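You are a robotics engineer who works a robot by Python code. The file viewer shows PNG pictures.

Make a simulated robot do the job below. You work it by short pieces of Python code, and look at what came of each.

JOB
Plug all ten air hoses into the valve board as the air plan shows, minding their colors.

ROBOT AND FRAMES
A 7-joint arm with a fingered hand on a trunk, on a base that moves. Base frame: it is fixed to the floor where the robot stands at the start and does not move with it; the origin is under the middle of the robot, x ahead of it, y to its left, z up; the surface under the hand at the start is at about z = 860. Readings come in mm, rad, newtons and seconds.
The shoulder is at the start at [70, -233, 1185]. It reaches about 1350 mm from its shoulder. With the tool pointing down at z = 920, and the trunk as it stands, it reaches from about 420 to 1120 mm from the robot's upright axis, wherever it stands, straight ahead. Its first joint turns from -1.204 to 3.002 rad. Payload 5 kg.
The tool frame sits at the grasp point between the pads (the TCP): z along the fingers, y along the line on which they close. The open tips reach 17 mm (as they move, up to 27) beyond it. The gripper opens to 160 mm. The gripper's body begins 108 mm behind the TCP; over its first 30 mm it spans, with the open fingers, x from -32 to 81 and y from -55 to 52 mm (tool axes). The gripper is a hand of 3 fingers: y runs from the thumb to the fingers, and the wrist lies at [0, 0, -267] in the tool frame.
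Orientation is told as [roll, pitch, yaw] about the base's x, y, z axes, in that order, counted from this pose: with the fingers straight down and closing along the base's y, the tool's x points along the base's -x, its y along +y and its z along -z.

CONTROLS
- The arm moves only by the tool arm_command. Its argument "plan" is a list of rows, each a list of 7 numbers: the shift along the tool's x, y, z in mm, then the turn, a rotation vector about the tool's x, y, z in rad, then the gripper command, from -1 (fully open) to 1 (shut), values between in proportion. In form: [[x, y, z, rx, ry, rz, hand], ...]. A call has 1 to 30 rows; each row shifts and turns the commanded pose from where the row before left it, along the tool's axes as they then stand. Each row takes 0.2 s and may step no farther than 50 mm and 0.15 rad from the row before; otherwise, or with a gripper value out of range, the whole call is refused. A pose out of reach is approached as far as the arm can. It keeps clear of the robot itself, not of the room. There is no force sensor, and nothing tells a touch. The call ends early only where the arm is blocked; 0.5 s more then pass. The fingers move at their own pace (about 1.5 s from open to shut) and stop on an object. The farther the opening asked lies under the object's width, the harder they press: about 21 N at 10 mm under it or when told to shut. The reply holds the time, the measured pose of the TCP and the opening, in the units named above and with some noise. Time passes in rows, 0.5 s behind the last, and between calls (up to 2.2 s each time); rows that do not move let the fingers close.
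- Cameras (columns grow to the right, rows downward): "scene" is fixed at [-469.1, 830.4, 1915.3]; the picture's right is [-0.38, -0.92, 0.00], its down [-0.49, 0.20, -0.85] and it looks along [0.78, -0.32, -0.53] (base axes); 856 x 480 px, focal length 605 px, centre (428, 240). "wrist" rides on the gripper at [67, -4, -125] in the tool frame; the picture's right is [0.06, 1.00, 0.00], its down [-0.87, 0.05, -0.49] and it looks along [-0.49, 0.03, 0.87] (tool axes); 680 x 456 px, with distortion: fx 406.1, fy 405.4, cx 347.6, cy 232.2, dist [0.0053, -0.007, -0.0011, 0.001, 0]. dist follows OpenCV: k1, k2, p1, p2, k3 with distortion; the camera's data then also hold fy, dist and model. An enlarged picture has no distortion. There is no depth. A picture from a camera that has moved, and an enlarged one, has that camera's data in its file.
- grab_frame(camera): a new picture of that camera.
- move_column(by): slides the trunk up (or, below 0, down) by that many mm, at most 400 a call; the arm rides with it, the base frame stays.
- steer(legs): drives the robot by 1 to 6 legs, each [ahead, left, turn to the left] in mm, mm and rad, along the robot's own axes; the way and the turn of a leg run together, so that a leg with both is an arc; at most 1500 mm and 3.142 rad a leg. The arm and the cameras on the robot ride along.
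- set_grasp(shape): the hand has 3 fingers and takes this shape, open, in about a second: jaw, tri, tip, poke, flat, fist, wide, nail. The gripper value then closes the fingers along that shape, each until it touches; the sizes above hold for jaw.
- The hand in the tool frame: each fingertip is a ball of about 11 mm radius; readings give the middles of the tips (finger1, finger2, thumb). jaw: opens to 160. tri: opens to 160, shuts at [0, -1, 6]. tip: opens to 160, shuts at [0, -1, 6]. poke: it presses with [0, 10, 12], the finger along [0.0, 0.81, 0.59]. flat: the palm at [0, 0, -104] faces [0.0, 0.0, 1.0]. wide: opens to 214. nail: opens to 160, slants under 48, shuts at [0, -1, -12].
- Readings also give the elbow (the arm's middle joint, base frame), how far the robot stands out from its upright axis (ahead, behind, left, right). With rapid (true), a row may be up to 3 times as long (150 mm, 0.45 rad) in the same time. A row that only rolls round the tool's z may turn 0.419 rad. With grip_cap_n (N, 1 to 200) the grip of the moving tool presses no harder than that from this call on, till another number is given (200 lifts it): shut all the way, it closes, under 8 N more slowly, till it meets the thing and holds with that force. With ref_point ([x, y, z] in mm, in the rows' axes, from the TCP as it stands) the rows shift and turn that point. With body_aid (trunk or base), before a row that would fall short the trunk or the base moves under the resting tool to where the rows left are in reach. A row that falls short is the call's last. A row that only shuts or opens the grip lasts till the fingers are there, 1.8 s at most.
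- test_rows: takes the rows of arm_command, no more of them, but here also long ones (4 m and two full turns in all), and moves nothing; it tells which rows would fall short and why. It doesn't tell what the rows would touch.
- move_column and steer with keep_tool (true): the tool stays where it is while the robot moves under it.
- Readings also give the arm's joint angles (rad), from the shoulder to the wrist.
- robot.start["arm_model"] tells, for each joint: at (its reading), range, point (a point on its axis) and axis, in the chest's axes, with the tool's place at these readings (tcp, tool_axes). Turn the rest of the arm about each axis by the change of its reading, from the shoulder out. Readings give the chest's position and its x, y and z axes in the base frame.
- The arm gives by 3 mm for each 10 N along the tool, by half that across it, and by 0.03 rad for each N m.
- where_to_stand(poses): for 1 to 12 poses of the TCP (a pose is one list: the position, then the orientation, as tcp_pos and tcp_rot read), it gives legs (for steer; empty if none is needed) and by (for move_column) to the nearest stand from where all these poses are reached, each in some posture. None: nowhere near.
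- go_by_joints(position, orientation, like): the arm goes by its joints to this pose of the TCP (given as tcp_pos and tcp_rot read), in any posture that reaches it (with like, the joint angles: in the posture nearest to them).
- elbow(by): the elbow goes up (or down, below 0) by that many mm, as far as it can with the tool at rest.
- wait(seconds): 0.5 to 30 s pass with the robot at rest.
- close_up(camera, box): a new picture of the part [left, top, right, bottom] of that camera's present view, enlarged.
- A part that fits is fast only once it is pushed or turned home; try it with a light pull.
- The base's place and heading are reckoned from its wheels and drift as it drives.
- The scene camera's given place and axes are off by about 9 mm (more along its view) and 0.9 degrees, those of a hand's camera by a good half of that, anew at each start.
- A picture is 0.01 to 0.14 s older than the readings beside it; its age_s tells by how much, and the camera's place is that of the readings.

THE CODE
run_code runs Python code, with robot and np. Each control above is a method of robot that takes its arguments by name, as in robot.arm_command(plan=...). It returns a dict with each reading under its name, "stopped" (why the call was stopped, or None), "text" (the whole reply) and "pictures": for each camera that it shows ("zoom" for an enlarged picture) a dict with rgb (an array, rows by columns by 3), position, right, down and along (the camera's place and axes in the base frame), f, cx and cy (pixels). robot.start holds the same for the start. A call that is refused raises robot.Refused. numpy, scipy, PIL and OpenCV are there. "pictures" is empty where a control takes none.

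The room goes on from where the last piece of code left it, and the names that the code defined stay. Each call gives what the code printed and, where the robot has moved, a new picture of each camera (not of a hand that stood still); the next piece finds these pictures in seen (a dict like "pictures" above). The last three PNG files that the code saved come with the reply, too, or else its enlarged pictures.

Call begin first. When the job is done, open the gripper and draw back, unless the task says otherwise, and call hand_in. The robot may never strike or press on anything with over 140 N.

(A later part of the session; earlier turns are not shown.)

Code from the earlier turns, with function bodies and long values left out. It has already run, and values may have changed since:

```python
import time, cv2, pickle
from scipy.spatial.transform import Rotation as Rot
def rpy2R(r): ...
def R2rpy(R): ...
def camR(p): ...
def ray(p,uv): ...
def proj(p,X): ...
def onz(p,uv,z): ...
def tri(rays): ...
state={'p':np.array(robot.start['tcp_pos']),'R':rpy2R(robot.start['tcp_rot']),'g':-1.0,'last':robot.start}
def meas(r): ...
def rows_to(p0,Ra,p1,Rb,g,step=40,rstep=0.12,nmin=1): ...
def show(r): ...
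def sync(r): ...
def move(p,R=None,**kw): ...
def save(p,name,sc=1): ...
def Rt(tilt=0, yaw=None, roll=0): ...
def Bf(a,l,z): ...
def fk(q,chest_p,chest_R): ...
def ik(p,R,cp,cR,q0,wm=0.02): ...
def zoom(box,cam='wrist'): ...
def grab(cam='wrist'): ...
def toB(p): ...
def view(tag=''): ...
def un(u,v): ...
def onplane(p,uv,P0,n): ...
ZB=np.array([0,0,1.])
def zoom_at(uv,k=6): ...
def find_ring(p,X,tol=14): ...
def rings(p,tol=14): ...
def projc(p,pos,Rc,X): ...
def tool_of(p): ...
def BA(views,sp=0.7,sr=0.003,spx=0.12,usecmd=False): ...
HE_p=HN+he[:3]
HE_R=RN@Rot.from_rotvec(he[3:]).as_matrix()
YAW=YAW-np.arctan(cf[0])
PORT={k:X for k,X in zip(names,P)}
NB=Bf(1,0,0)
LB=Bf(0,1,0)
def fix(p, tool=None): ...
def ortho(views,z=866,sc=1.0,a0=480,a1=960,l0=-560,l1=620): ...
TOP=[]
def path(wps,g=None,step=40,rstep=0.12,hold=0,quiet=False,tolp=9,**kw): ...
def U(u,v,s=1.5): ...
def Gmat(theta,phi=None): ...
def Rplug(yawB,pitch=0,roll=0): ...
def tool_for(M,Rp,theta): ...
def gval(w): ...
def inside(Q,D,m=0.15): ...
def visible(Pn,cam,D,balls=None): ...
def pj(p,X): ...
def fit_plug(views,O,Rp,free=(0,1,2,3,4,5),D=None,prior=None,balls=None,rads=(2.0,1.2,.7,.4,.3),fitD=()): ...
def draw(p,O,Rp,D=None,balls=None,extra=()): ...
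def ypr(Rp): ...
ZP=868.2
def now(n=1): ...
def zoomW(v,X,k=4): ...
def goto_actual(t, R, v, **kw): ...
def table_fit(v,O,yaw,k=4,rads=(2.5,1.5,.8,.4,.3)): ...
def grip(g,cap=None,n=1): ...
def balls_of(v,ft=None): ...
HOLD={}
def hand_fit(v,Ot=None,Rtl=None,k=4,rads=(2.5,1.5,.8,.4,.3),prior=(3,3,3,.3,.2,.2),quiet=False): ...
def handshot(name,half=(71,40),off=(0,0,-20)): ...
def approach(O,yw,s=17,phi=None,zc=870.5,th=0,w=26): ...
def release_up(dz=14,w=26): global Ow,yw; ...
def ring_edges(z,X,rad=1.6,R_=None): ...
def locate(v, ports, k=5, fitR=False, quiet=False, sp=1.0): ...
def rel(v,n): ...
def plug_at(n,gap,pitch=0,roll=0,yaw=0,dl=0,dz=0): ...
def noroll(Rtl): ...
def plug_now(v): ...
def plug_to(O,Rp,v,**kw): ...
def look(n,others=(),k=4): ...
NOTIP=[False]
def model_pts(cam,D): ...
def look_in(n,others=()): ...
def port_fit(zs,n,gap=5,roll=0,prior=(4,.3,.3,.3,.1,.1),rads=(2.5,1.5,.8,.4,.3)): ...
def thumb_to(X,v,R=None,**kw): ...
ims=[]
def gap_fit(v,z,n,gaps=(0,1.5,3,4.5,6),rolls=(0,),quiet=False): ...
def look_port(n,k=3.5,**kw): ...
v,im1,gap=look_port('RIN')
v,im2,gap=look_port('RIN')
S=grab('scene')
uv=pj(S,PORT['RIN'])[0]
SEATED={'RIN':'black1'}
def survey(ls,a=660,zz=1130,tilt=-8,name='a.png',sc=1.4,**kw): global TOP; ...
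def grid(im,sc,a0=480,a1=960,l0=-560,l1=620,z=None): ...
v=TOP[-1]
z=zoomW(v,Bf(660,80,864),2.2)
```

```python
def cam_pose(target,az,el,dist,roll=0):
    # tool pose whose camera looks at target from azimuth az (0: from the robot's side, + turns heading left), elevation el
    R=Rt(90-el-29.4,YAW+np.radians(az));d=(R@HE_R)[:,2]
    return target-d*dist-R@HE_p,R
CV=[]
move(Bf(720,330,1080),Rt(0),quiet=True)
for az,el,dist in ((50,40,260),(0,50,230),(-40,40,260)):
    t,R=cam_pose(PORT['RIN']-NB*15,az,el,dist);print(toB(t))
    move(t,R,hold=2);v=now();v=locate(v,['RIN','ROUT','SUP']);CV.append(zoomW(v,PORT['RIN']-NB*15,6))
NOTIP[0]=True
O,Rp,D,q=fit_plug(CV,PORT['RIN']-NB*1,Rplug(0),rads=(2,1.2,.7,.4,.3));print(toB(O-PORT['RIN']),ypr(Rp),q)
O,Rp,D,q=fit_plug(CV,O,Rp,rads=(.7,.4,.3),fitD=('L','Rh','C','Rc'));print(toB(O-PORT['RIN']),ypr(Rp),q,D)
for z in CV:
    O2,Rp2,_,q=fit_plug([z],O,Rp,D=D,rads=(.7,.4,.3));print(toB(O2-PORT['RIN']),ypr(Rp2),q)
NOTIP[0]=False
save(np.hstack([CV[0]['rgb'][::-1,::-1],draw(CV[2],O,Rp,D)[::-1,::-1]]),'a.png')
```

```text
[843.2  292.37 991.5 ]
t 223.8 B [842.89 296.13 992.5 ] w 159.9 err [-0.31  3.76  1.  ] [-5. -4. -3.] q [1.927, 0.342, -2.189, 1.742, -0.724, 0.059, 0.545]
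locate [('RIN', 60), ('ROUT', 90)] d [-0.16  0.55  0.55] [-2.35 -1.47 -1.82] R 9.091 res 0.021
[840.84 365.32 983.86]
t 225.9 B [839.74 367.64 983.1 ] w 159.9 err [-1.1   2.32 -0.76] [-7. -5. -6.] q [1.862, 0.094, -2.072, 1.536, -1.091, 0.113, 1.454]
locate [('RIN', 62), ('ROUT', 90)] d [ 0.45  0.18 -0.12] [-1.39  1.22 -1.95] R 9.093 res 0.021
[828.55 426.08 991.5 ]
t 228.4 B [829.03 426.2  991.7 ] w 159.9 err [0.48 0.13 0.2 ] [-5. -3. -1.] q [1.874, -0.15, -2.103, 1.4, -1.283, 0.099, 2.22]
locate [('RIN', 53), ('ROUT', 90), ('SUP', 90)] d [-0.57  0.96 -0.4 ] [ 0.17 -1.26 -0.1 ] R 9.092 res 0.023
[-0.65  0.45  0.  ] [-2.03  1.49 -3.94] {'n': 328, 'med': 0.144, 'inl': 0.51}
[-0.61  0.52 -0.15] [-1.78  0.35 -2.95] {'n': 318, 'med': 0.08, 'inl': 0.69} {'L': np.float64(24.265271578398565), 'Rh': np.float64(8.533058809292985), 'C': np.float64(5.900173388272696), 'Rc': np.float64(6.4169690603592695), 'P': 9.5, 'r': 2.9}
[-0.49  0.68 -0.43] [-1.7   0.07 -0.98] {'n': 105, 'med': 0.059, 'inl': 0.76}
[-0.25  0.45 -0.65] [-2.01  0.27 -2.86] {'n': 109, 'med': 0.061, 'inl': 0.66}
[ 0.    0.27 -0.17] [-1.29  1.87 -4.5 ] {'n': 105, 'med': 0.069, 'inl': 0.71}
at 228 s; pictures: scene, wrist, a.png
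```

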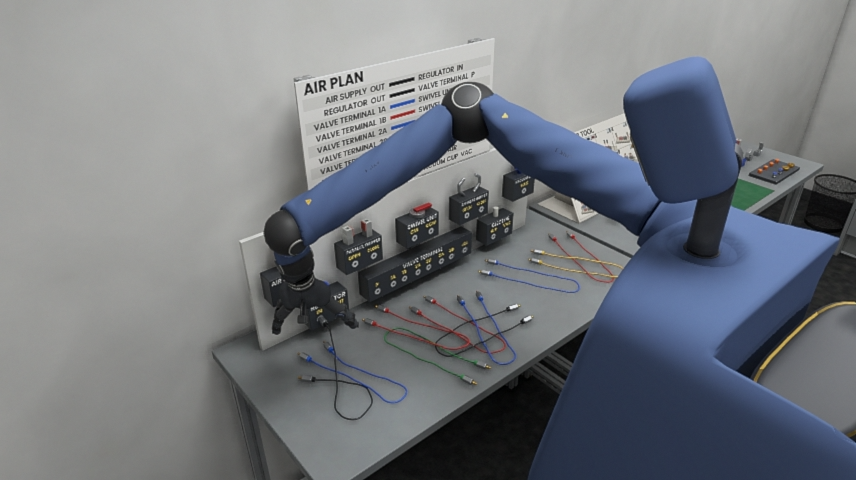

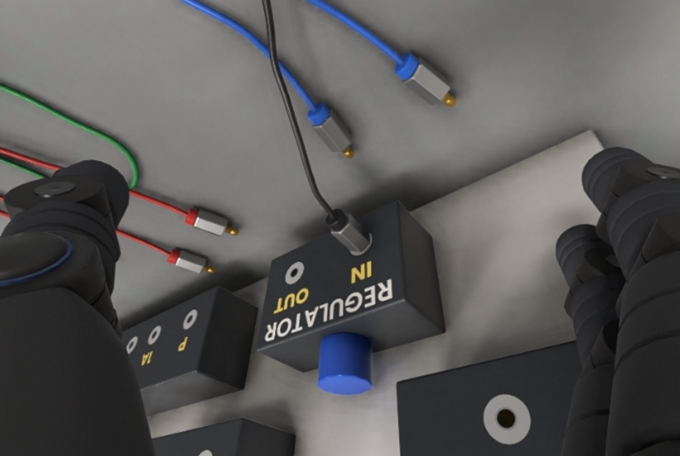

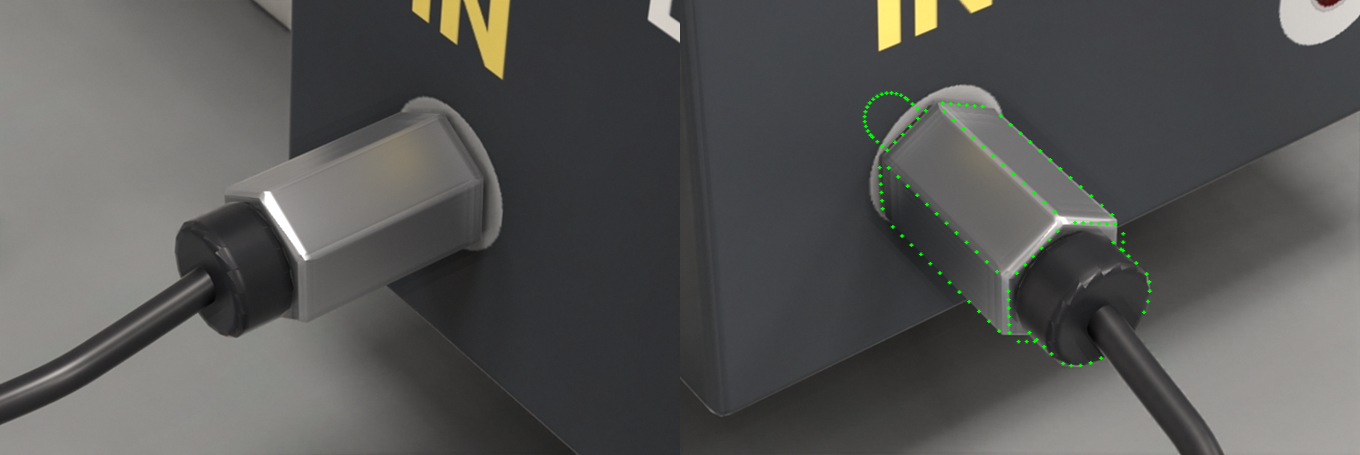

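```python
DIM=dict(L=23.8,Rh=8.5,C=6.2,Rc=6.35,P=9.5,r=2.93)
def hand_spheres(w):
    yb=w/2+11;S_=[]
    def cap(p,q,r1,r2,n=5):
        for s in np.linspace(0,1,n): S_.append(list(np.array(p)*(1-s)+np.array(q)*s)+[r1*(1-s)+r2*s])
    for x in (15,-15):
        cap((x,yb,-12),(x,yb+27,-17.5),10,11.5);cap((x,yb+27,-17.5),(x,62+yb/2,-52),11.5,12.5);cap((x,62+yb/2,-52),(x,36,-112),12.5,12.5,7)
    cap((0,-yb-1,-13),(0,-yb-26,-22),11,13);cap((0,-yb-26,-22),(0,-58-yb/2,-60),13,15);cap((0,-58-yb/2,-60),(0,-36,-112),15,16,7)
    cap((0,-22,-138),(0,22,-138),34,34);cap((0,0,-150),(0,0,-230),34,32);S_.append([0,0,-267,55]);S_.append([67,-4,-128,20])
    return np.array(S_)
BLK=[((384,490),(1013,1098)),((280,390),(893,975)),((160,274),(1013,1098)),((-178,212),(893,975)),((-40,74),(1013,1098)),((-240,-126),(1013,1098)),((-360,-246),(893,975)),((-456,-350),(1013,1098))]
def segd(Q,p,q):
    d=q-p;s=np.clip((Q-p)@d/(d@d),0,1);return np.linalg.norm(Q-p-s[:,None]*d,axis=1)
def clear(t,R,w,skip=(),loose=()):
    S_=hand_spheres(w);Q=toB(t+S_[:,:3]@R.T);out={}
    dm=[]
    for (l0,l1),(z0,z1) in BLK:
        d=np.c_[np.maximum(917.7-Q[:,0],0),np.maximum(0,np.maximum(l0-Q[:,1],Q[:,1]-l1)),np.maximum(0,np.maximum(z0-Q[:,2],Q[:,2]-z1))]
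        dm.append((np.linalg.norm(d,axis=1)-S_[:,3]).min())
    out['blocks']=round(min(min(dm),(965-Q[:,0]-S_[:,3]).min()),1)
    for n in SEATED:
        if n in skip: continue
        c=toB(PORT[n]);d=(segd(Q,c-[5,0,0],c-[24,0,0])-8.5-S_[:,3]).min()
        if d<15: out[n]=round(d,1)
    for i,(p_,q_) in enumerate(loose):
        d=(segd(Q,np.array(p_,float),np.array(q_,float))-8.5-S_[:,3]).min();out['loose%d'%i]=round(d,1)
    return {k:float(x) for k,x in out.items()}
def reach(wps,step=40):
    rows=[];p,R=state['p'],state['R']
    for p1,R1 in wps:
        R1=R if R1 is None else R1;rows+=rows_to(p,R,np.array(p1,float),R1,state['g'],300,.8);p,R=np.array(p1,float),R1
    tx=robot.test_rows(plan=rows)['text']
    ok=tx.startswith('every row is in reach')
    if not ok: print('REACH',tx)
    return ok
def travel(t,R,g=None,zs=None,step=35,amax=800,hold=1):
    # over a safe height, drawn back from the board
    b0,b1=toB(state['p']),toB(t);zs=max(b0[2],b1[2],960) if zs is None else zs
    wps=[(Bf(min(b0[0],amax),b0[1],zs),state['R']),(Bf(min(b1[0],amax),b1[1],zs),R),(t,R)]
    if not reach(wps): raise RuntimeError('reach')
    return path(wps,g=g,step=step,hold=hold,quiet=True)
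def multi_fit(z,O,yaw,bl=None,spread=1):
    best=None
    starts=[(0,0,0)]+[(dx*spread,dy*spread,dw*spread) for dx,dy,dw in ((0,5,0),(0,-5,0),(5,0,0),(-5,0,0),(0,0,12),(0,0,-12),(5,5,0),(-5,-5,0),(5,-5,0),(-5,5,0))]
    for dx,dy,dw in starts:
        Rp=Rplug(yaw+dw);O1=O+Rplug(yaw)@np.array([dx,dy,0.])
        O1,Rp,D,q=fit_plug([z],O1,Rp,free=(0,1,3,5),prior=[5,5,.01,.15,.001,.3],rads=(4,2.5,1.5,.8,.4,.3),balls=bl)
        sc=q['n']*q['inl']
        if best is None or sc>best[0]: best=(sc,O1,Rp,q)
        if q['inl']>.68 and q['n']>105: break
    return best[1:]
G0=Gmat(0,0);SGRIP=26.5
def grasp_pose(O,yaw,zt,s=None):
    s=SGRIP if s is None else s
    R=Rplug(yaw)@G0.T;t=O-R@np.array([-s,-1.0,0]);t[2]=zt;return t,R
CUR={}
def hover(a_,l_,yaw,w=26,zt=895,zs=None,spread=1,s=None,amax=800):
    # a_,l_: the front of the hex
    O=Bf(a_,l_,ZP);t,R=grasp_pose(O,yaw,zt,s)
    print('clear at grasp',clear(*grasp_pose(O,yaw,858,s),w))
    if np.linalg.norm((t-state['p'])[:2])>40: travel(t,R,g=gval(w),zs=zs,hold=2,amax=amax)
    else: move(t,R,g=gval(w),hold=2,quiet=True)
    v=now();z=zoomW(v,O-Rplug(yaw)[:,0]*9,3);bl=balls_of(v)
    O,Rp,q=multi_fit(z,O,yaw,bl,spread);print('plug',toB(O),ypr(Rp),q)
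    CUR.update(O=O,yaw=ypr(Rp)[0],Rp=Rp,v=v,q=q);return draw(z,O,Rp,balls=bl)
def refit(v):
    z=zoomW(v,CUR['O']-CUR['Rp'][:,0]*9,3);bl=balls_of(v)
    O,Rp,D,q=fit_plug([z],CUR['O'],CUR['Rp'],free=(0,1,3,5),prior=[5,5,.01,.15,.001,.3],rads=(2.5,1.5,.8,.4,.3),balls=bl)
    CUR.update(O=O,yaw=ypr(Rp)[0],Rp=Rp,v=v,q=q);return draw(z,O,Rp,balls=bl)
def descend(s=None):
    goto_actual(*grasp_pose(CUR['O'],CUR['yaw'],866,s),CUR['v'],step=10,hold=2,quiet=True)
    v=now();refit(v)
    goto_actual(*grasp_pose(CUR['O'],CUR['yaw'],858.3,s),v,step=4,hold=2,quiet=True)
    v=now();im=refit(v);Ot=v['R'].T@(CUR['O']-v['t']);print('down: O in tool',Ot,'tcp z %.1f'%v['t'][2],CUR['q'])
    s_=SGRIP if s is None else s
    if abs(Ot[0]+s_)>1.2 or abs(Ot[1]+1)>1.8 or v['t'][2]>859.6:
        t,R=grasp_pose(CUR['O'],CUR['yaw'],max(858.3,v['t'][2]-1.5),s);goto_actual(t,R,v,step=4,hold=2,quiet=True)
        v=now();im=refit(v);Ot=v['R'].T@(CUR['O']-v['t']);print('down: O in tool',Ot,'tcp z %.1f'%v['t'][2],CUR['q'])
    HOLD.update(O=Ot,R=v['R'].T@CUR['Rp']);return im
def held_fit(v,fresh=False):
    z=zoomW(v,v['t']+v['R']@np.array([-17,0,-4.]),4);bl=balls_of(v)
    starts=[(HOLD['O'],HOLD['R'])]
    if fresh:
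        for ox,oy,ph,ro in ((0,0,0,0),(0,2,-4,0),(0,-2,4,0),(2.5,0,0,0),(0,0,0,25),(0,0,0,-25),(-2.5,0,0,0)):
            starts.append((np.array([HOLD['O'][0]+ox,oy,-3.8]),Gmat(1,np.radians(ph))@Rot.from_euler('x',ro,degrees=True).as_matrix()))
        starts=starts[1:]
    best=None
    for Ot,Rtl in starts:
        O,Rp,D,q=fit_plug([z],v['t']+v['R']@Ot,v['R']@Rtl,prior=(2,2,.5,.3,.03,.1),balls=bl,rads=(2.5,1.5,.8,.4,.3) if fresh else (1.5,.8,.4,.3))
        sc=q['n']*q['inl']
        if best is None or sc>best[0]: best=(sc,O,Rp,q)
        if q['inl']>.85 and q['n']>62: break
    _,O,Rp,q=best;Ot=v['R'].T@(O-v['t']);Rtl=v['R'].T@Rp;u=Rtl[:,0]
    HOLD.update(O=Ot,R=Rtl,q=q)
    print('held O',Ot,'phi %.1f lean %.1f'%(np.degrees(np.arctan2(-u[1],-u[0])),np.degrees(np.arcsin(u[2]))),q,'w',state['last']['width'])
    return draw(z,O,Rp,balls=bl)
def close_lift(up=36,cap=15):
    r=robot.arm_command(plan=[[0,0,0,0,0,0,1.]],grip_cap_n=cap);state['g']=1.
    p=state['p']
    path([(p,None)]*4+[(p+[0,0,12],None,4),(p+[0,0,up],None,8)],hold=3,quiet=True)
    v=now();im=held_fit(v,True);print(state['last']['fingertips']);return im
def pair(a_,b_,name='a.png'): save(np.hstack([a_[:455,:680],b_[:455,:680]]),name)
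im0=hover(810,490,42,zs=1000,spread=1.3);save(im0,'a.png')
```

```text
clear at grasp {'blocks': 71.9}
plug [806.42 487.24 868.2 ] [40.19 -0.02 -0.09] {'n': 120, 'med': 0.066, 'inl': 0.79}
at 232 s; pictures: scene, wrist, a.png
```

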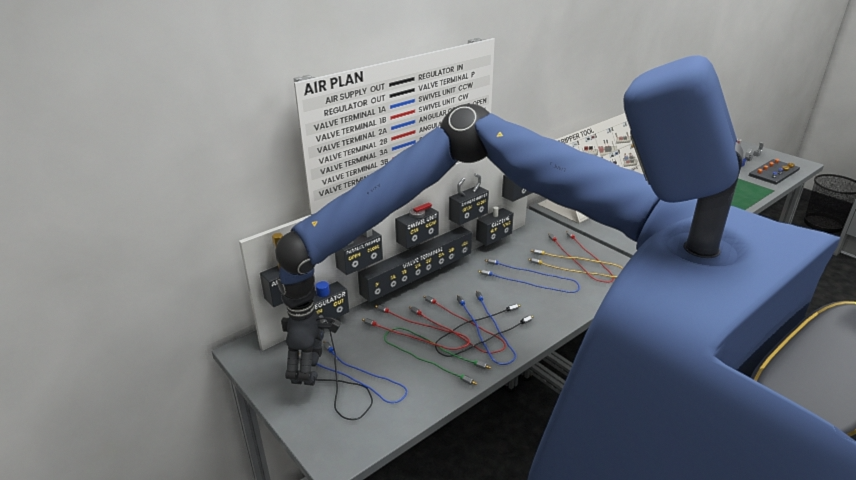

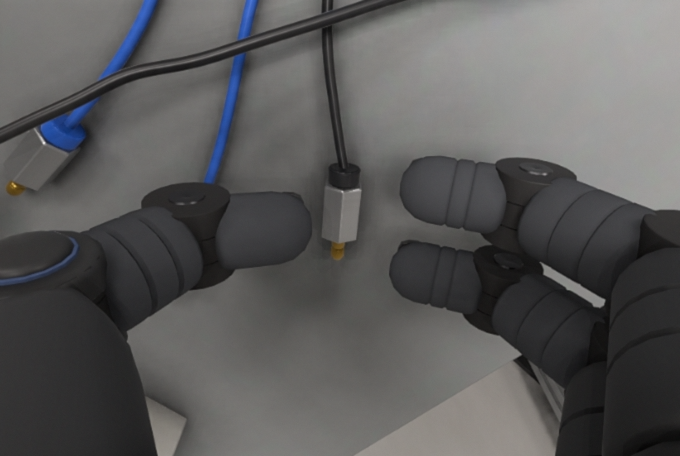

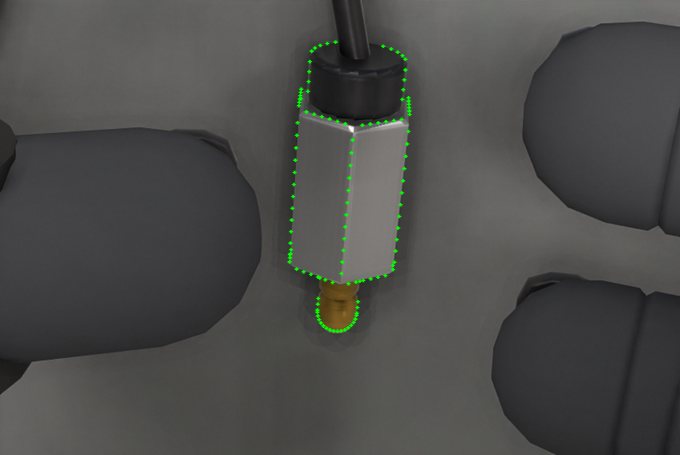

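```python
im0=descend();im1=close_lift();pair(im0,im1)
```

```text
down: O in tool [-25.6    0.01  -9.99] tcp z 858.2 {'n': 131, 'med': 0.11, 'inl': 0.67}
held O [-29.79  -2.05  -2.25] phi 5.0 lean 2.5 {'n': 82, 'med': 0.047, 'inl': 0.88} w 1.9
[[15.5, 6.6, -12.3], [-14.4, 13.9, -12.2], [-0.9, -15.0, -13.6]]
at 239 s; pictures: scene, wrist, a.png
```

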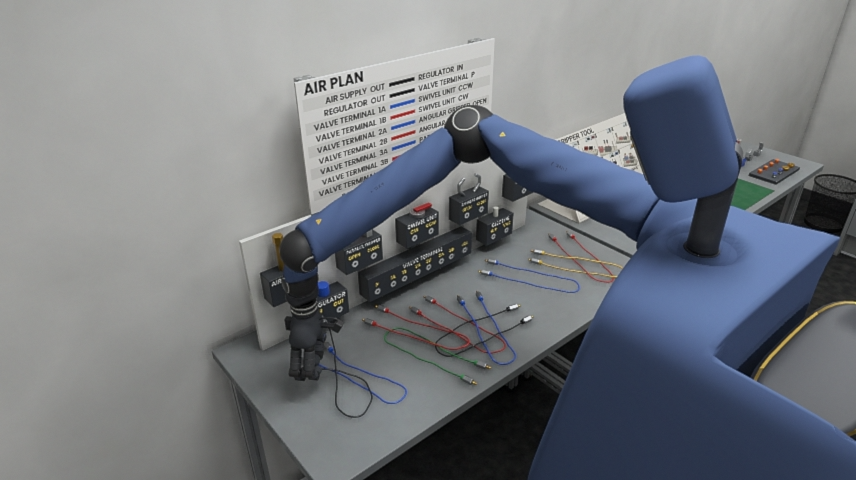

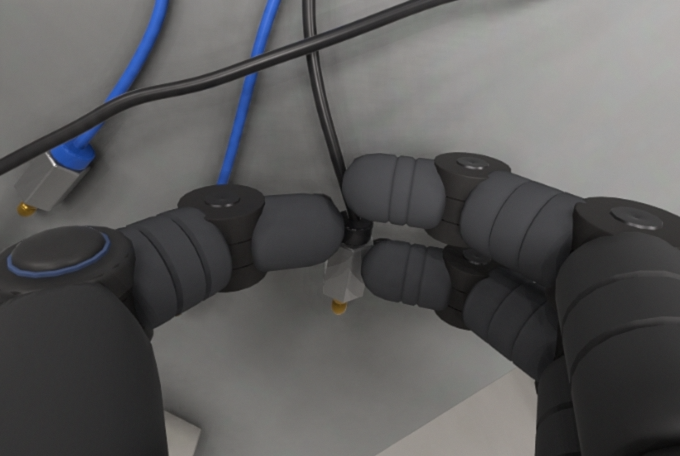

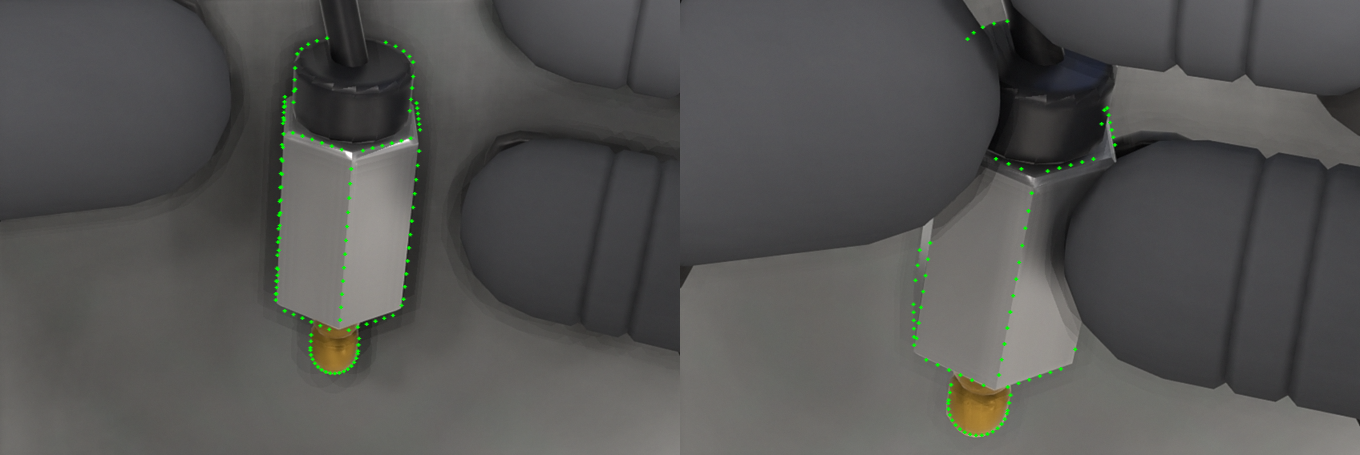

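```python
ZP=866.8;SGRIP=25.5
NEAR={n:sorted([m for m in PORT if m!=n and np.linalg.norm(PORT[m]-PORT[n])<75],key=lambda m:np.linalg.norm(PORT[m]-PORT[n])) for n in PORT}
def free_near(n): return [m for m in NEAR[n] if m not in SEATED][:1]
def pose_for(n,gap,roll,dz=0,tilt=3.5):
    H=noroll(HOLD['R']);lean=np.degrees(np.arcsin(H[2,0]))
    pitch=float(np.clip(tilt-lean,0,3.5))
    O,Rp=plug_at(n,gap,pitch=pitch,roll=roll,dz=dz);R=Rp@H.T;return O-R@HOLD['O'],R
def carry(n,roll=0,via=(),zs=None,gap=50,step=25):
    t,R=pose_for(n,gap,roll,dz=12)
    print('clear at detent',clear(*pose_for(n,-6.5,roll),6),'open',clear(*pose_for(n,-6.5,roll),22))
    b0,b1=toB(state['p']),toB(t);zs=max(b1[2],b0[2],935) if zs is None else zs
    wps=[(Bf(min(b0[0],830),b0[1],max(b0[2],min(zs,940))),state['R'])]+list(via)+[(Bf(min(b1[0],815),b1[1],zs),R),(t,R)]
    if not reach(wps+[pose_for(n,-8,roll)]): raise RuntimeError('reach')
    path(wps,step=step,rstep=.1,hold=2,quiet=True)
    v=now();v=locate(v,[n]+free_near(n));im=held_fit(v,True);rel(v,n);CUR.update(v=v,n=n,roll=roll);return im
def align():
    n,roll,v=CUR['n'],CUR['roll'],CUR['v'];hs=[]
    for gap in (12,4,3):
        goto_actual(*pose_for(n,gap,roll,dz=.2),v,step=12,hold=2,quiet=True)
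        v=now();v=locate(v,[n]+free_near(n),quiet=True);im=held_fit(v,HOLD['q']['inl']<.7);hs.append(HOLD['O'].copy())
        # the depth along the line of sight is the mean of the fits so far
        d=HOLD['O']-HE_p;dist=np.mean([np.linalg.norm(h-HE_p) for h in hs]);HOLD['O']=HE_p+d/np.linalg.norm(d)*dist
        e=rel(v,n)
        if gap==4 and np.hypot(e[1],e[2]-.2)<1.0: break
    CUR.update(v=v,e=e);return im
im0=carry('SUP');im1=align();pair(im0,im1)
```

```text
clear at detent {'blocks': 12.8} open {'blocks': 13.5}
locate [('SUP', 90)] d [-0.38  0.68  0.26] [-0.73  3.77 -0.39] R 9.090 res 0.021
held O [-30.43  -1.96  -1.11] phi 5.6 lean 2.2 {'n': 80, 'med': 0.05, 'inl': 0.91} w 0.5
  tip-port [-50.24   1.72  10.87] ypr [-0.81  1.11 -0.25] tool tilt 3.3
held O [-30.78  -1.96  -0.78] phi 5.7 lean 1.8 {'n': 80, 'med': 0.05, 'inl': 0.86} w 0.5
  tip-port [-9.93 -0.3  -1.04] ypr [-0.31  2.01 -0.09] tool tilt 3.8
held O [-30.7   -1.99  -0.81] phi 5.7 lean 2.1 {'n': 79, 'med': 0.055, 'inl': 0.85} w 0.5
  tip-port [-4.75 -0.03  0.06] ypr [0.13 1.39 0.34] tool tilt 3.5
at 244 s; pictures: scene, wrist, a.png
```

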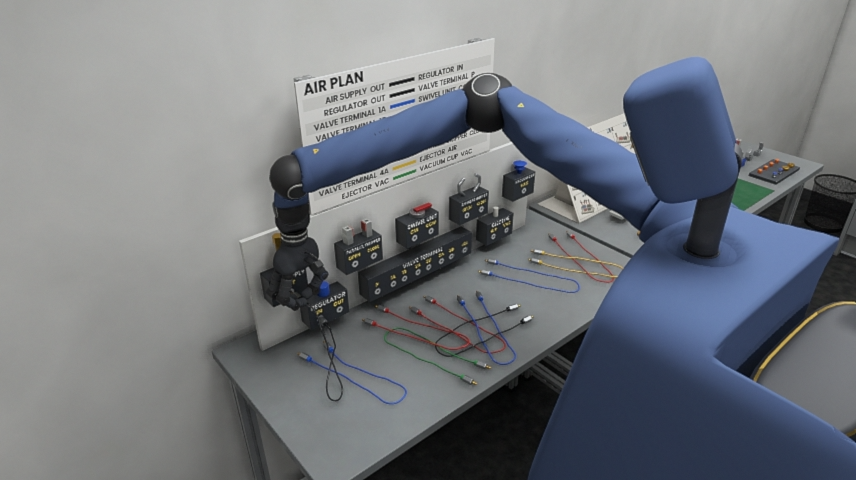

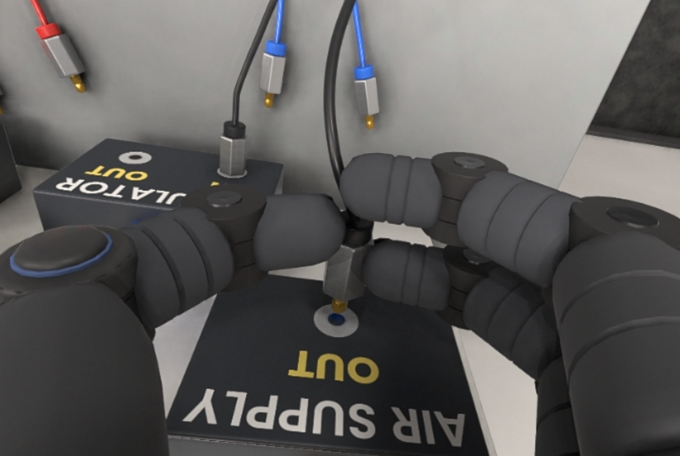

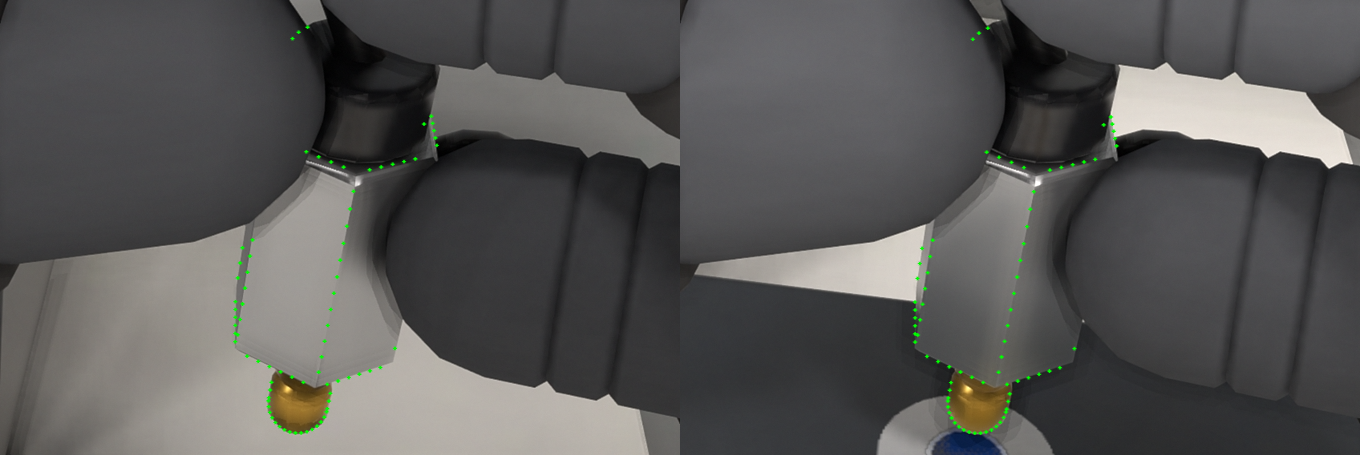

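```python
def scene_zoom(X,half=(71,40)):
    S=robot.start['pictures']['scene'];uv=pj(S,X)[0]
    return zoom([uv[0]-half[0],uv[1]-half[1],uv[0]+half[0],uv[1]+half[1]],'scene')
zs_=scene_zoom(PORT['SUP']);g_=(255*(zs_['rgb']/255.)**.6).astype(np.uint8);save(g_[120:360,260:600],'a.png',3)
```

```text
at 244 s; pictures: a.png
```

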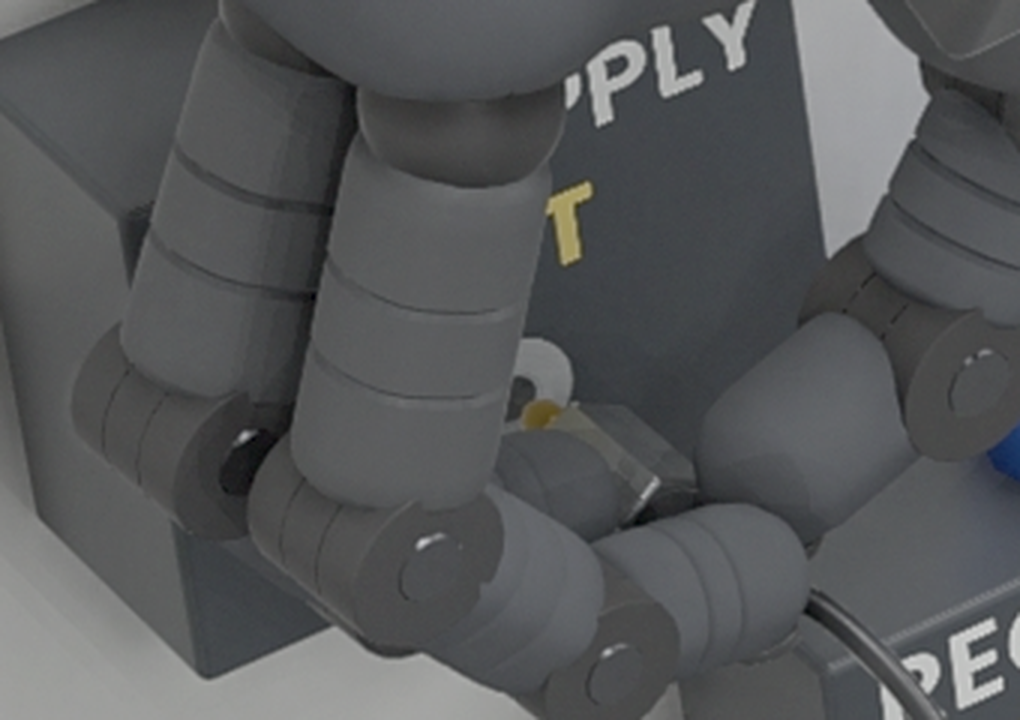

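```python
v=CUR['v'];O,Rp=plug_now(v);ball=O+Rp[:,0]*DIM['P'];los=(ball-v['position']);los/=np.linalg.norm(los)
e=ring_edges(zs_,PORT['SUP'],3)
img=cv2.resize(g_[120:360,260:600],None,fx=3,fy=3,interpolation=cv2.INTER_CUBIC)
c0=pj(zs_,PORT['SUP'])[0];print('ring pred',(c0-[260,120]+.5)*3)
for d in (-3,-1.5,0,1.5,3): print(d,toB(ball+los*d-PORT['SUP']),(pj(zs_,ball+los*d)[0]-c0)*3)
an=np.linspace(0,2*np.pi,60);ring=pj(zs_,PORT['SUP']+9.09*(np.outer(np.cos(an),LB)+np.outer(np.sin(an),ZB)))
print((ring-c0).min(0)*3,(ring-c0).max(0)*3)
save(g_[120+100:120+165,260+150:260+215],'a.png',12)
```

```text
ring pred [505.71 361.28]
-3 [-9.71 -0.29  2.19] [35.42 19.45]
-1.5 [-8.69 -0.16  1.09] [31.83 22.89]
0 [-7.68 -0.04 -0.01] [28.25 26.33]
1.5 [-6.66  0.09 -1.1 ] [24.68 29.76]
3 [-5.64  0.21 -2.2 ] [21.11 33.19]
[-61.15 -60.33] [60.69 60.08]
at 244 s; pictures: a.png
```

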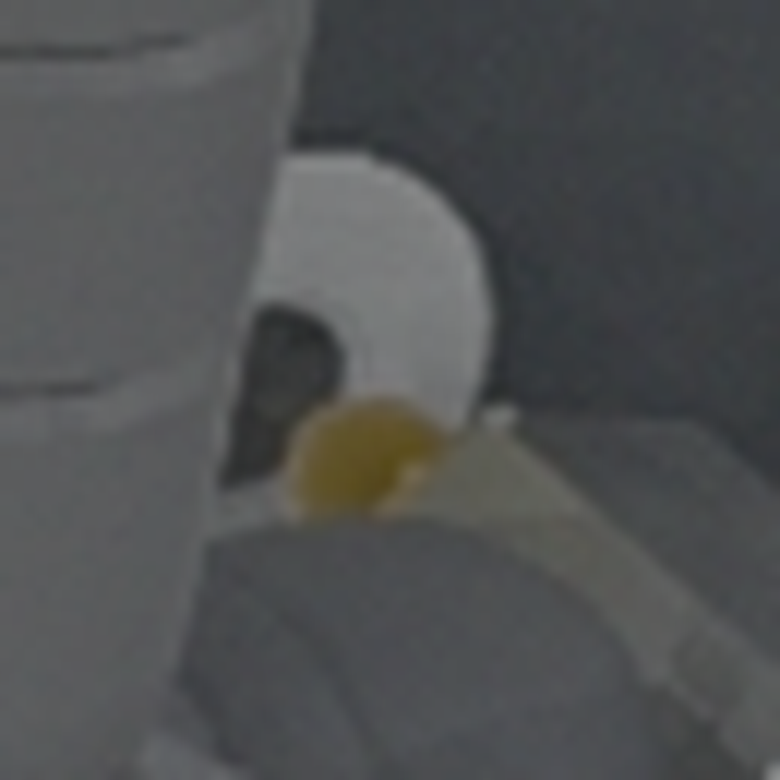

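```python
DIM=dict(L=23.63,Rh=8.44,C=6.2,Rc=6.3,P=9.45,r=2.91);ZP=867.4
HOLD['O']=HE_p+(HOLD['O']-HE_p)*.993
CUR['e']=rel(CUR['v'],'SUP')
def inhole_fit(v,n):
    z=zoomW(v,PORT[n]-NB*16,4);bl=balls_of(v);O0=v['t']+v['R']@HOLD['O'];Rp0=v['R']@HOLD['R'];best=None;NOTIP[0]=True
    try:
        for sl in (0,1.5,3,5):
            O,Rp,D,q=fit_plug([z],O0-Rp0[:,0]*sl,Rp0,prior=(2,.5,.08,.2,.005,.03),balls=bl,rads=(1.2,.7,.4,.3))
            sc=q['n']*q['inl']
            if best is None or sc>best[0]: best=(sc,O,Rp,q)
            if q['inl']>.85: break
    finally: NOTIP[0]=False
    _,O,Rp,q=best;e=toB(O-PORT[n])
    print('  hex front',e,'slid %.1f'%((O0-O)@Rp0[:,0]),q,'lag',toB(state['p']-v['t']))
    return -e[0],(O0-O)@Rp0[:,0],draw(z,O,Rp,balls=bl)
def insert():
    n,v,e=CUR['n'],CUR['v'],CUR['e'];lag0=toB(state['p']-v['t'])[0];CUR['lag0']=lag0
    p1=state['p']-LB*e[1]-ZB*(e[2]-.2)
    path([(p1+NB*1,None),(p1+NB*(-e[0]+5.5),None,2.5)],hold=1,quiet=True)
    v=now();v=locate(v,[n],quiet=True);gap,sl,im=inhole_fit(v,n)
    if sl<1.5 and gap<9.5 and gap>6.2:
        move(state['p']+NB*(gap-5.7+1.5),step=2,hold=1,quiet=True)
        v=now();v=locate(v,[n],quiet=True);gap,sl,im=inhole_fit(v,n)
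    CUR.update(v=v,gap=gap);return im
im=insert();save(im,'a.png')
```

```text
tip-port [-5.52 -0.13  0.9 ] ypr [0.13 1.39 0.34] tool tilt 3.5
  hex front [-9.14 -0.06  0.1 ] slid 1.1 {'n': 51, 'med': 0.047, 'inl': 0.9} lag [ 1.14 -1.56  1.11]
  hex front [-5.95 -0.14  0.19] slid 1.3 {'n': 48, 'med': 0.028, 'inl': 0.9} lag [ 2.69 -1.15  0.98]
at 247 s; pictures: scene, wrist, a.png
```

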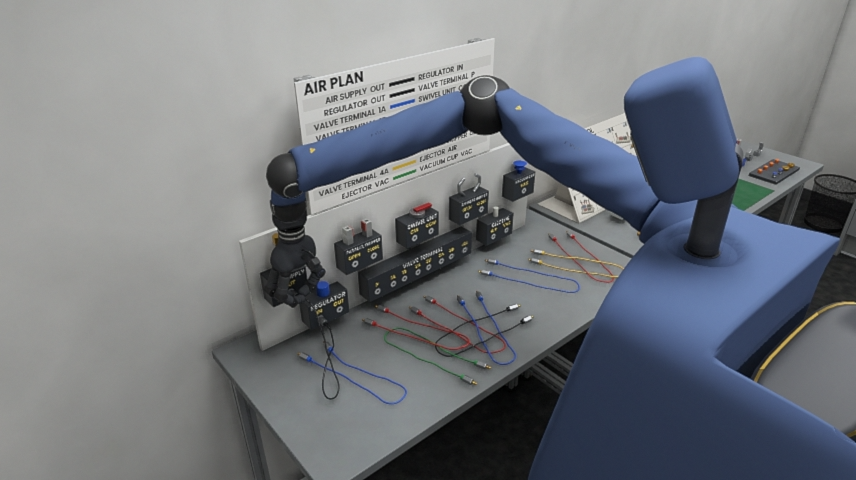

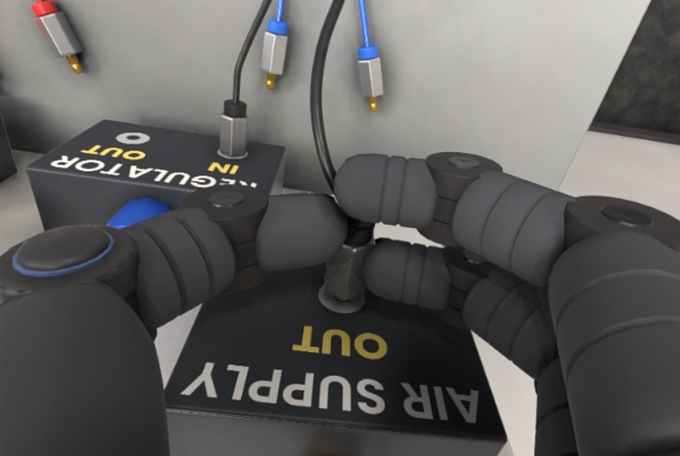

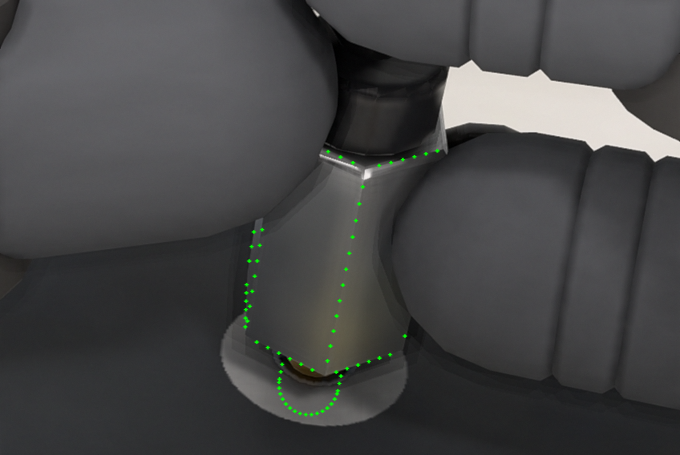

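```python
n='SUP'
move(state['p']+NB*3.5,step=2,hold=1,quiet=True,grip_cap_n=200)
v=now();v=locate(v,[n],quiet=True);gap,sl,im0=inhole_fit(v,n)
def let_go(w=22):
    n,v=CUR['n'],CUR['v'];lag=toB(state['p']-v['t'])[0]
    move(state['p']-NB*max(0,lag-CUR['lag0']-1.0),quiet=True)
    r=robot.arm_command(plan=[[0,0,0,0,0,0,gval(w)]]*2,grip_cap_n=200);state.update(g=gval(w),last=r)
    v,im,gap=look_port(n,gaps=(1,4.5,6,7.5),rolls=(0,30));CUR.update(v=v,gap=gap);return im
CUR['v']=v
im1=let_go();pair(im0,im1)
```

```text
hex front [-4.78 -0.02  0.23] slid 1.8 {'n': 45, 'med': 0.035, 'inl': 0.93} lag [ 4.51 -1.09  0.94]
SUP hex front [-5.35 -0.03  0.43] ypr [ 0.1  -0.19 -2.52] {'n': 105, 'med': 0.056, 'inl': 0.82} tool [ 884.48  435.46 1035.67] lag [ 1.02 -1.46  1.18]
at 249 s; pictures: scene, wrist, a.png
```

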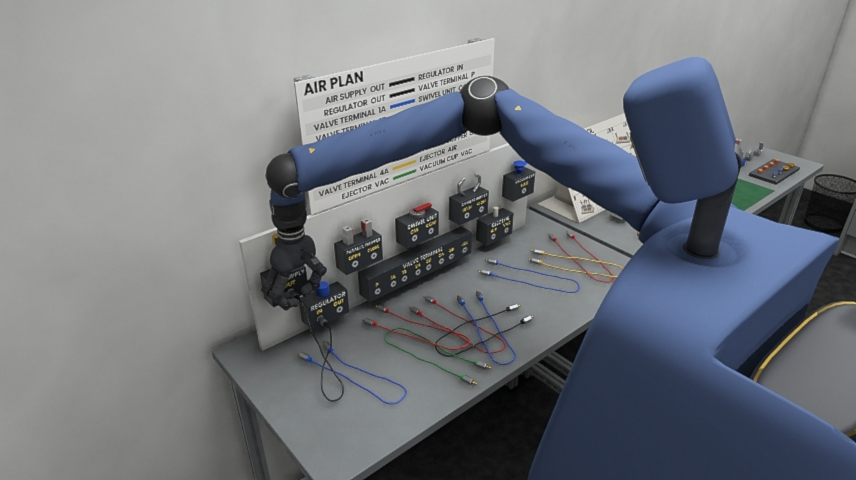

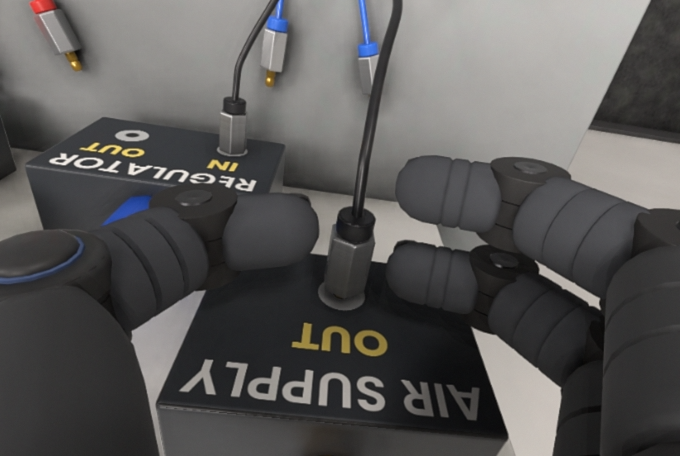

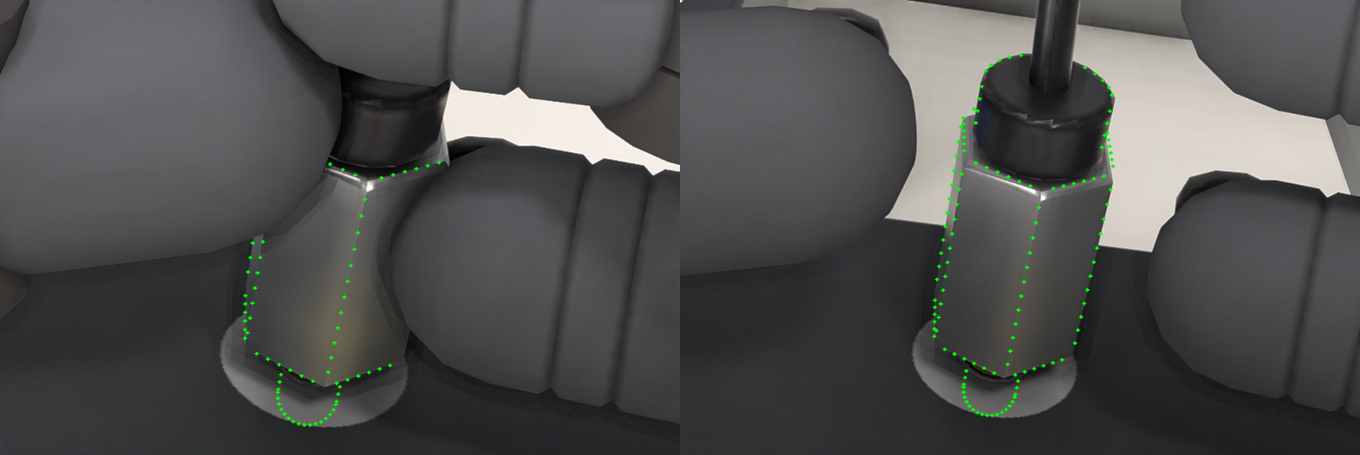

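```python
def press_pose(n,back,lat,roll,w=22,h=0):
    Rp=Rplug(0,0,roll);R=Rp@Gmat(2,0).T;FB=np.array([-15,w/2+10.7,-11.8])
    X=PORT[n]-NB*back+Rp[:,1]*lat+Rp[:,2]*h
    return X-R@FB,R
def press(lat=6.5,maxlag=9.0):
    n,v,gap,roll=CUR['n'],CUR['v'],CUR['gap'],CUR['roll']
    back=gap+30+14
    t0,R0_=v['t'],v['R'];ball=t0+R0_@np.array([-15,21.7,-11.8]);b=(PORT[n]-ball)@NB
    t1,R1=press_pose(n,back,lat,roll);off=state['p']-v['t'];Rc=R1@v['R'].T@state['R']
    print('clear at home',clear(*press_pose(n,40,lat,roll),22,skip=[n]))
    path([(state['p']-NB*(back-b+1),None,12),(t1+off-NB*1,Rc,6)],hold=1,quiet=True)
    v=now();v=locate(v,[n],quiet=True);goto_actual(*press_pose(n,back-1.5,lat,roll),v,hold=1,quiet=True)
    v,im0,gap=look_port(n,gaps=(gap,1,7),rolls=(0,30))
    lag0=toB(state['p']-v['t'])[0];ball=v['t']+v['R']@np.array([-15,21.7,-11.8]);b=(PORT[n]-ball)@NB
    print('ball',Rplug(0,0,roll).T@(ball-PORT[n]))
    if gap>8: CUR.update(v=v,gap=gap);print('GAP TOO LARGE');return im0
    move(state['p']+NB*(b-40.5+5.0),step=2.5,hold=1,quiet=True)
    for i in range(4):
        v,im,gap=look_port(n,gaps=(.7,2.5,5),rolls=(0,30));lag=toB(state['p']-v['t'])[0]-lag0
        if (gap<1.6 and lag>4.0) or lag>maxlag: break
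        move(state['p']+NB*2,hold=1,quiet=True)
    move(state['p']-NB*(lag+5),step=6,hold=1,quiet=True)
    v,im,gap=look_port(n,gaps=(.7,2.5,5),rolls=(0,30));CUR.update(v=v,gap=gap)
    if gap<1.6: SEATED[n]=round(gap,2)
    return im
def retreat(up=60,a_=835):
    Rp=Rplug(0,0,CUR['roll']);p=state['p']+Rp[:,1]*13-NB*3
    p2=p+Rp[:,2]*25;b=toB(p2)
    path([(p,None,7),(p2,None,12),(Bf(min(b[0],a_),b[1],b[2]+up-25),None,25)],quiet=True)
im=press();save(im,'a.png')
```

```text
clear at home {'blocks': 28.9}
SUP hex front [-6.18 -0.46  0.41] ypr [ 1.69  2.27 -2.4 ] {'n': 103, 'med': 0.059, 'inl': 0.79} tool [ 855.58  420.97 1026.11] lag [ 1.73 -1.65  1.5 ]
ball [-47.48   6.03  -0.67]
SUP hex front [-1.41 -0.01  0.42] ypr [-0.66  1.57 -0.94] {'n': 92, 'med': 0.031, 'inl': 0.88} tool [ 865.51  421.95 1026.14] lag [ 3.78 -2.64  1.47]
SUP hex front [-1.34 -0.09  0.39] ypr [-0.07  1.81 -0.88] {'n': 91, 'med': 0.037, 'inl': 0.86} tool [ 865.66  422.34 1026.23] lag [ 5.64 -3.02  1.38]
SUP hex front [-1.18 -0.04  0.43] ypr [-0.34  0.86 -1.56] {'n': 90, 'med': 0.038, 'inl': 0.84} tool [ 866.15  422.41 1026.93] lag [ 7.14 -3.1   0.68]
SUP hex front [-0.31 -0.3   0.42] ypr [ 2.27  3.27 -0.85] {'n': 94, 'med': 0.052, 'inl': 0.84} tool [ 863.07  420.54 1027.33] lag [-0.18 -1.22  0.27]
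at 256 s; pictures: scene, wrist, a.png
```

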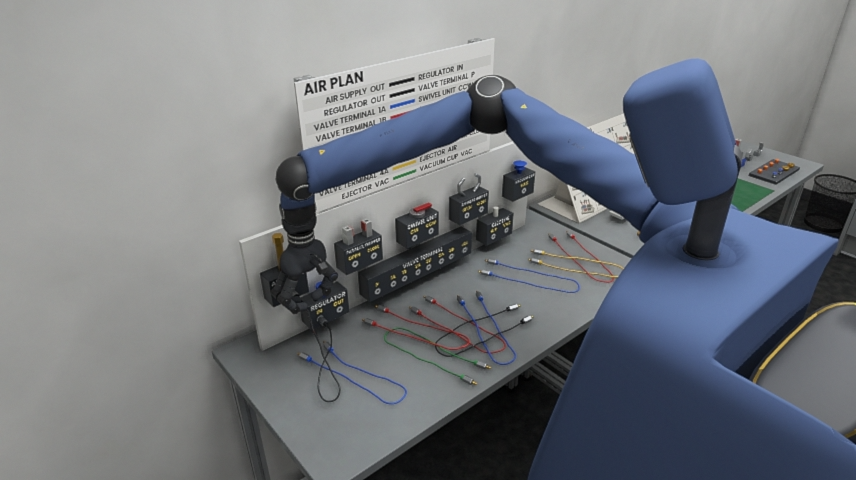

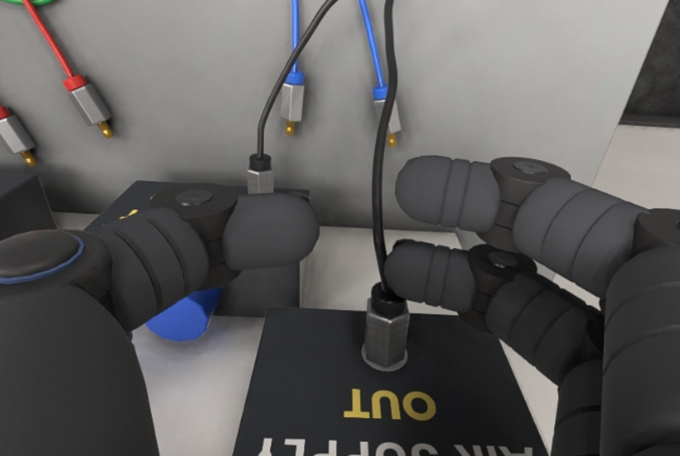

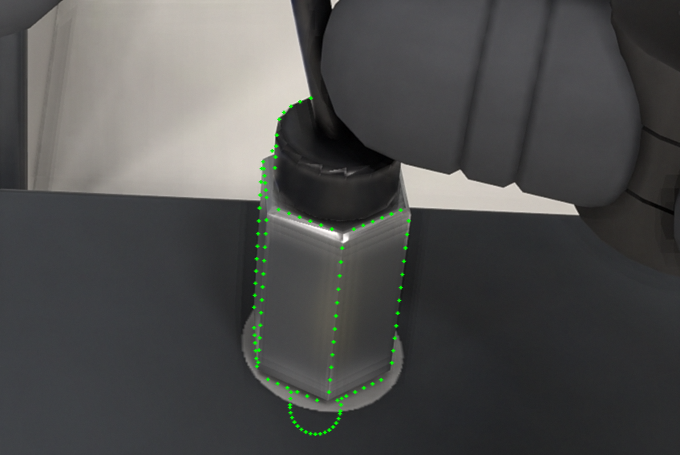

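```python
retreat()
move(Bf(720,400,1130),Rt(0),quiet=True)
survey([400,200],a=660,a0=480,l0=0,sc=1.6)
```

```text
at 263 s; pictures: scene, wrist, a.png
```

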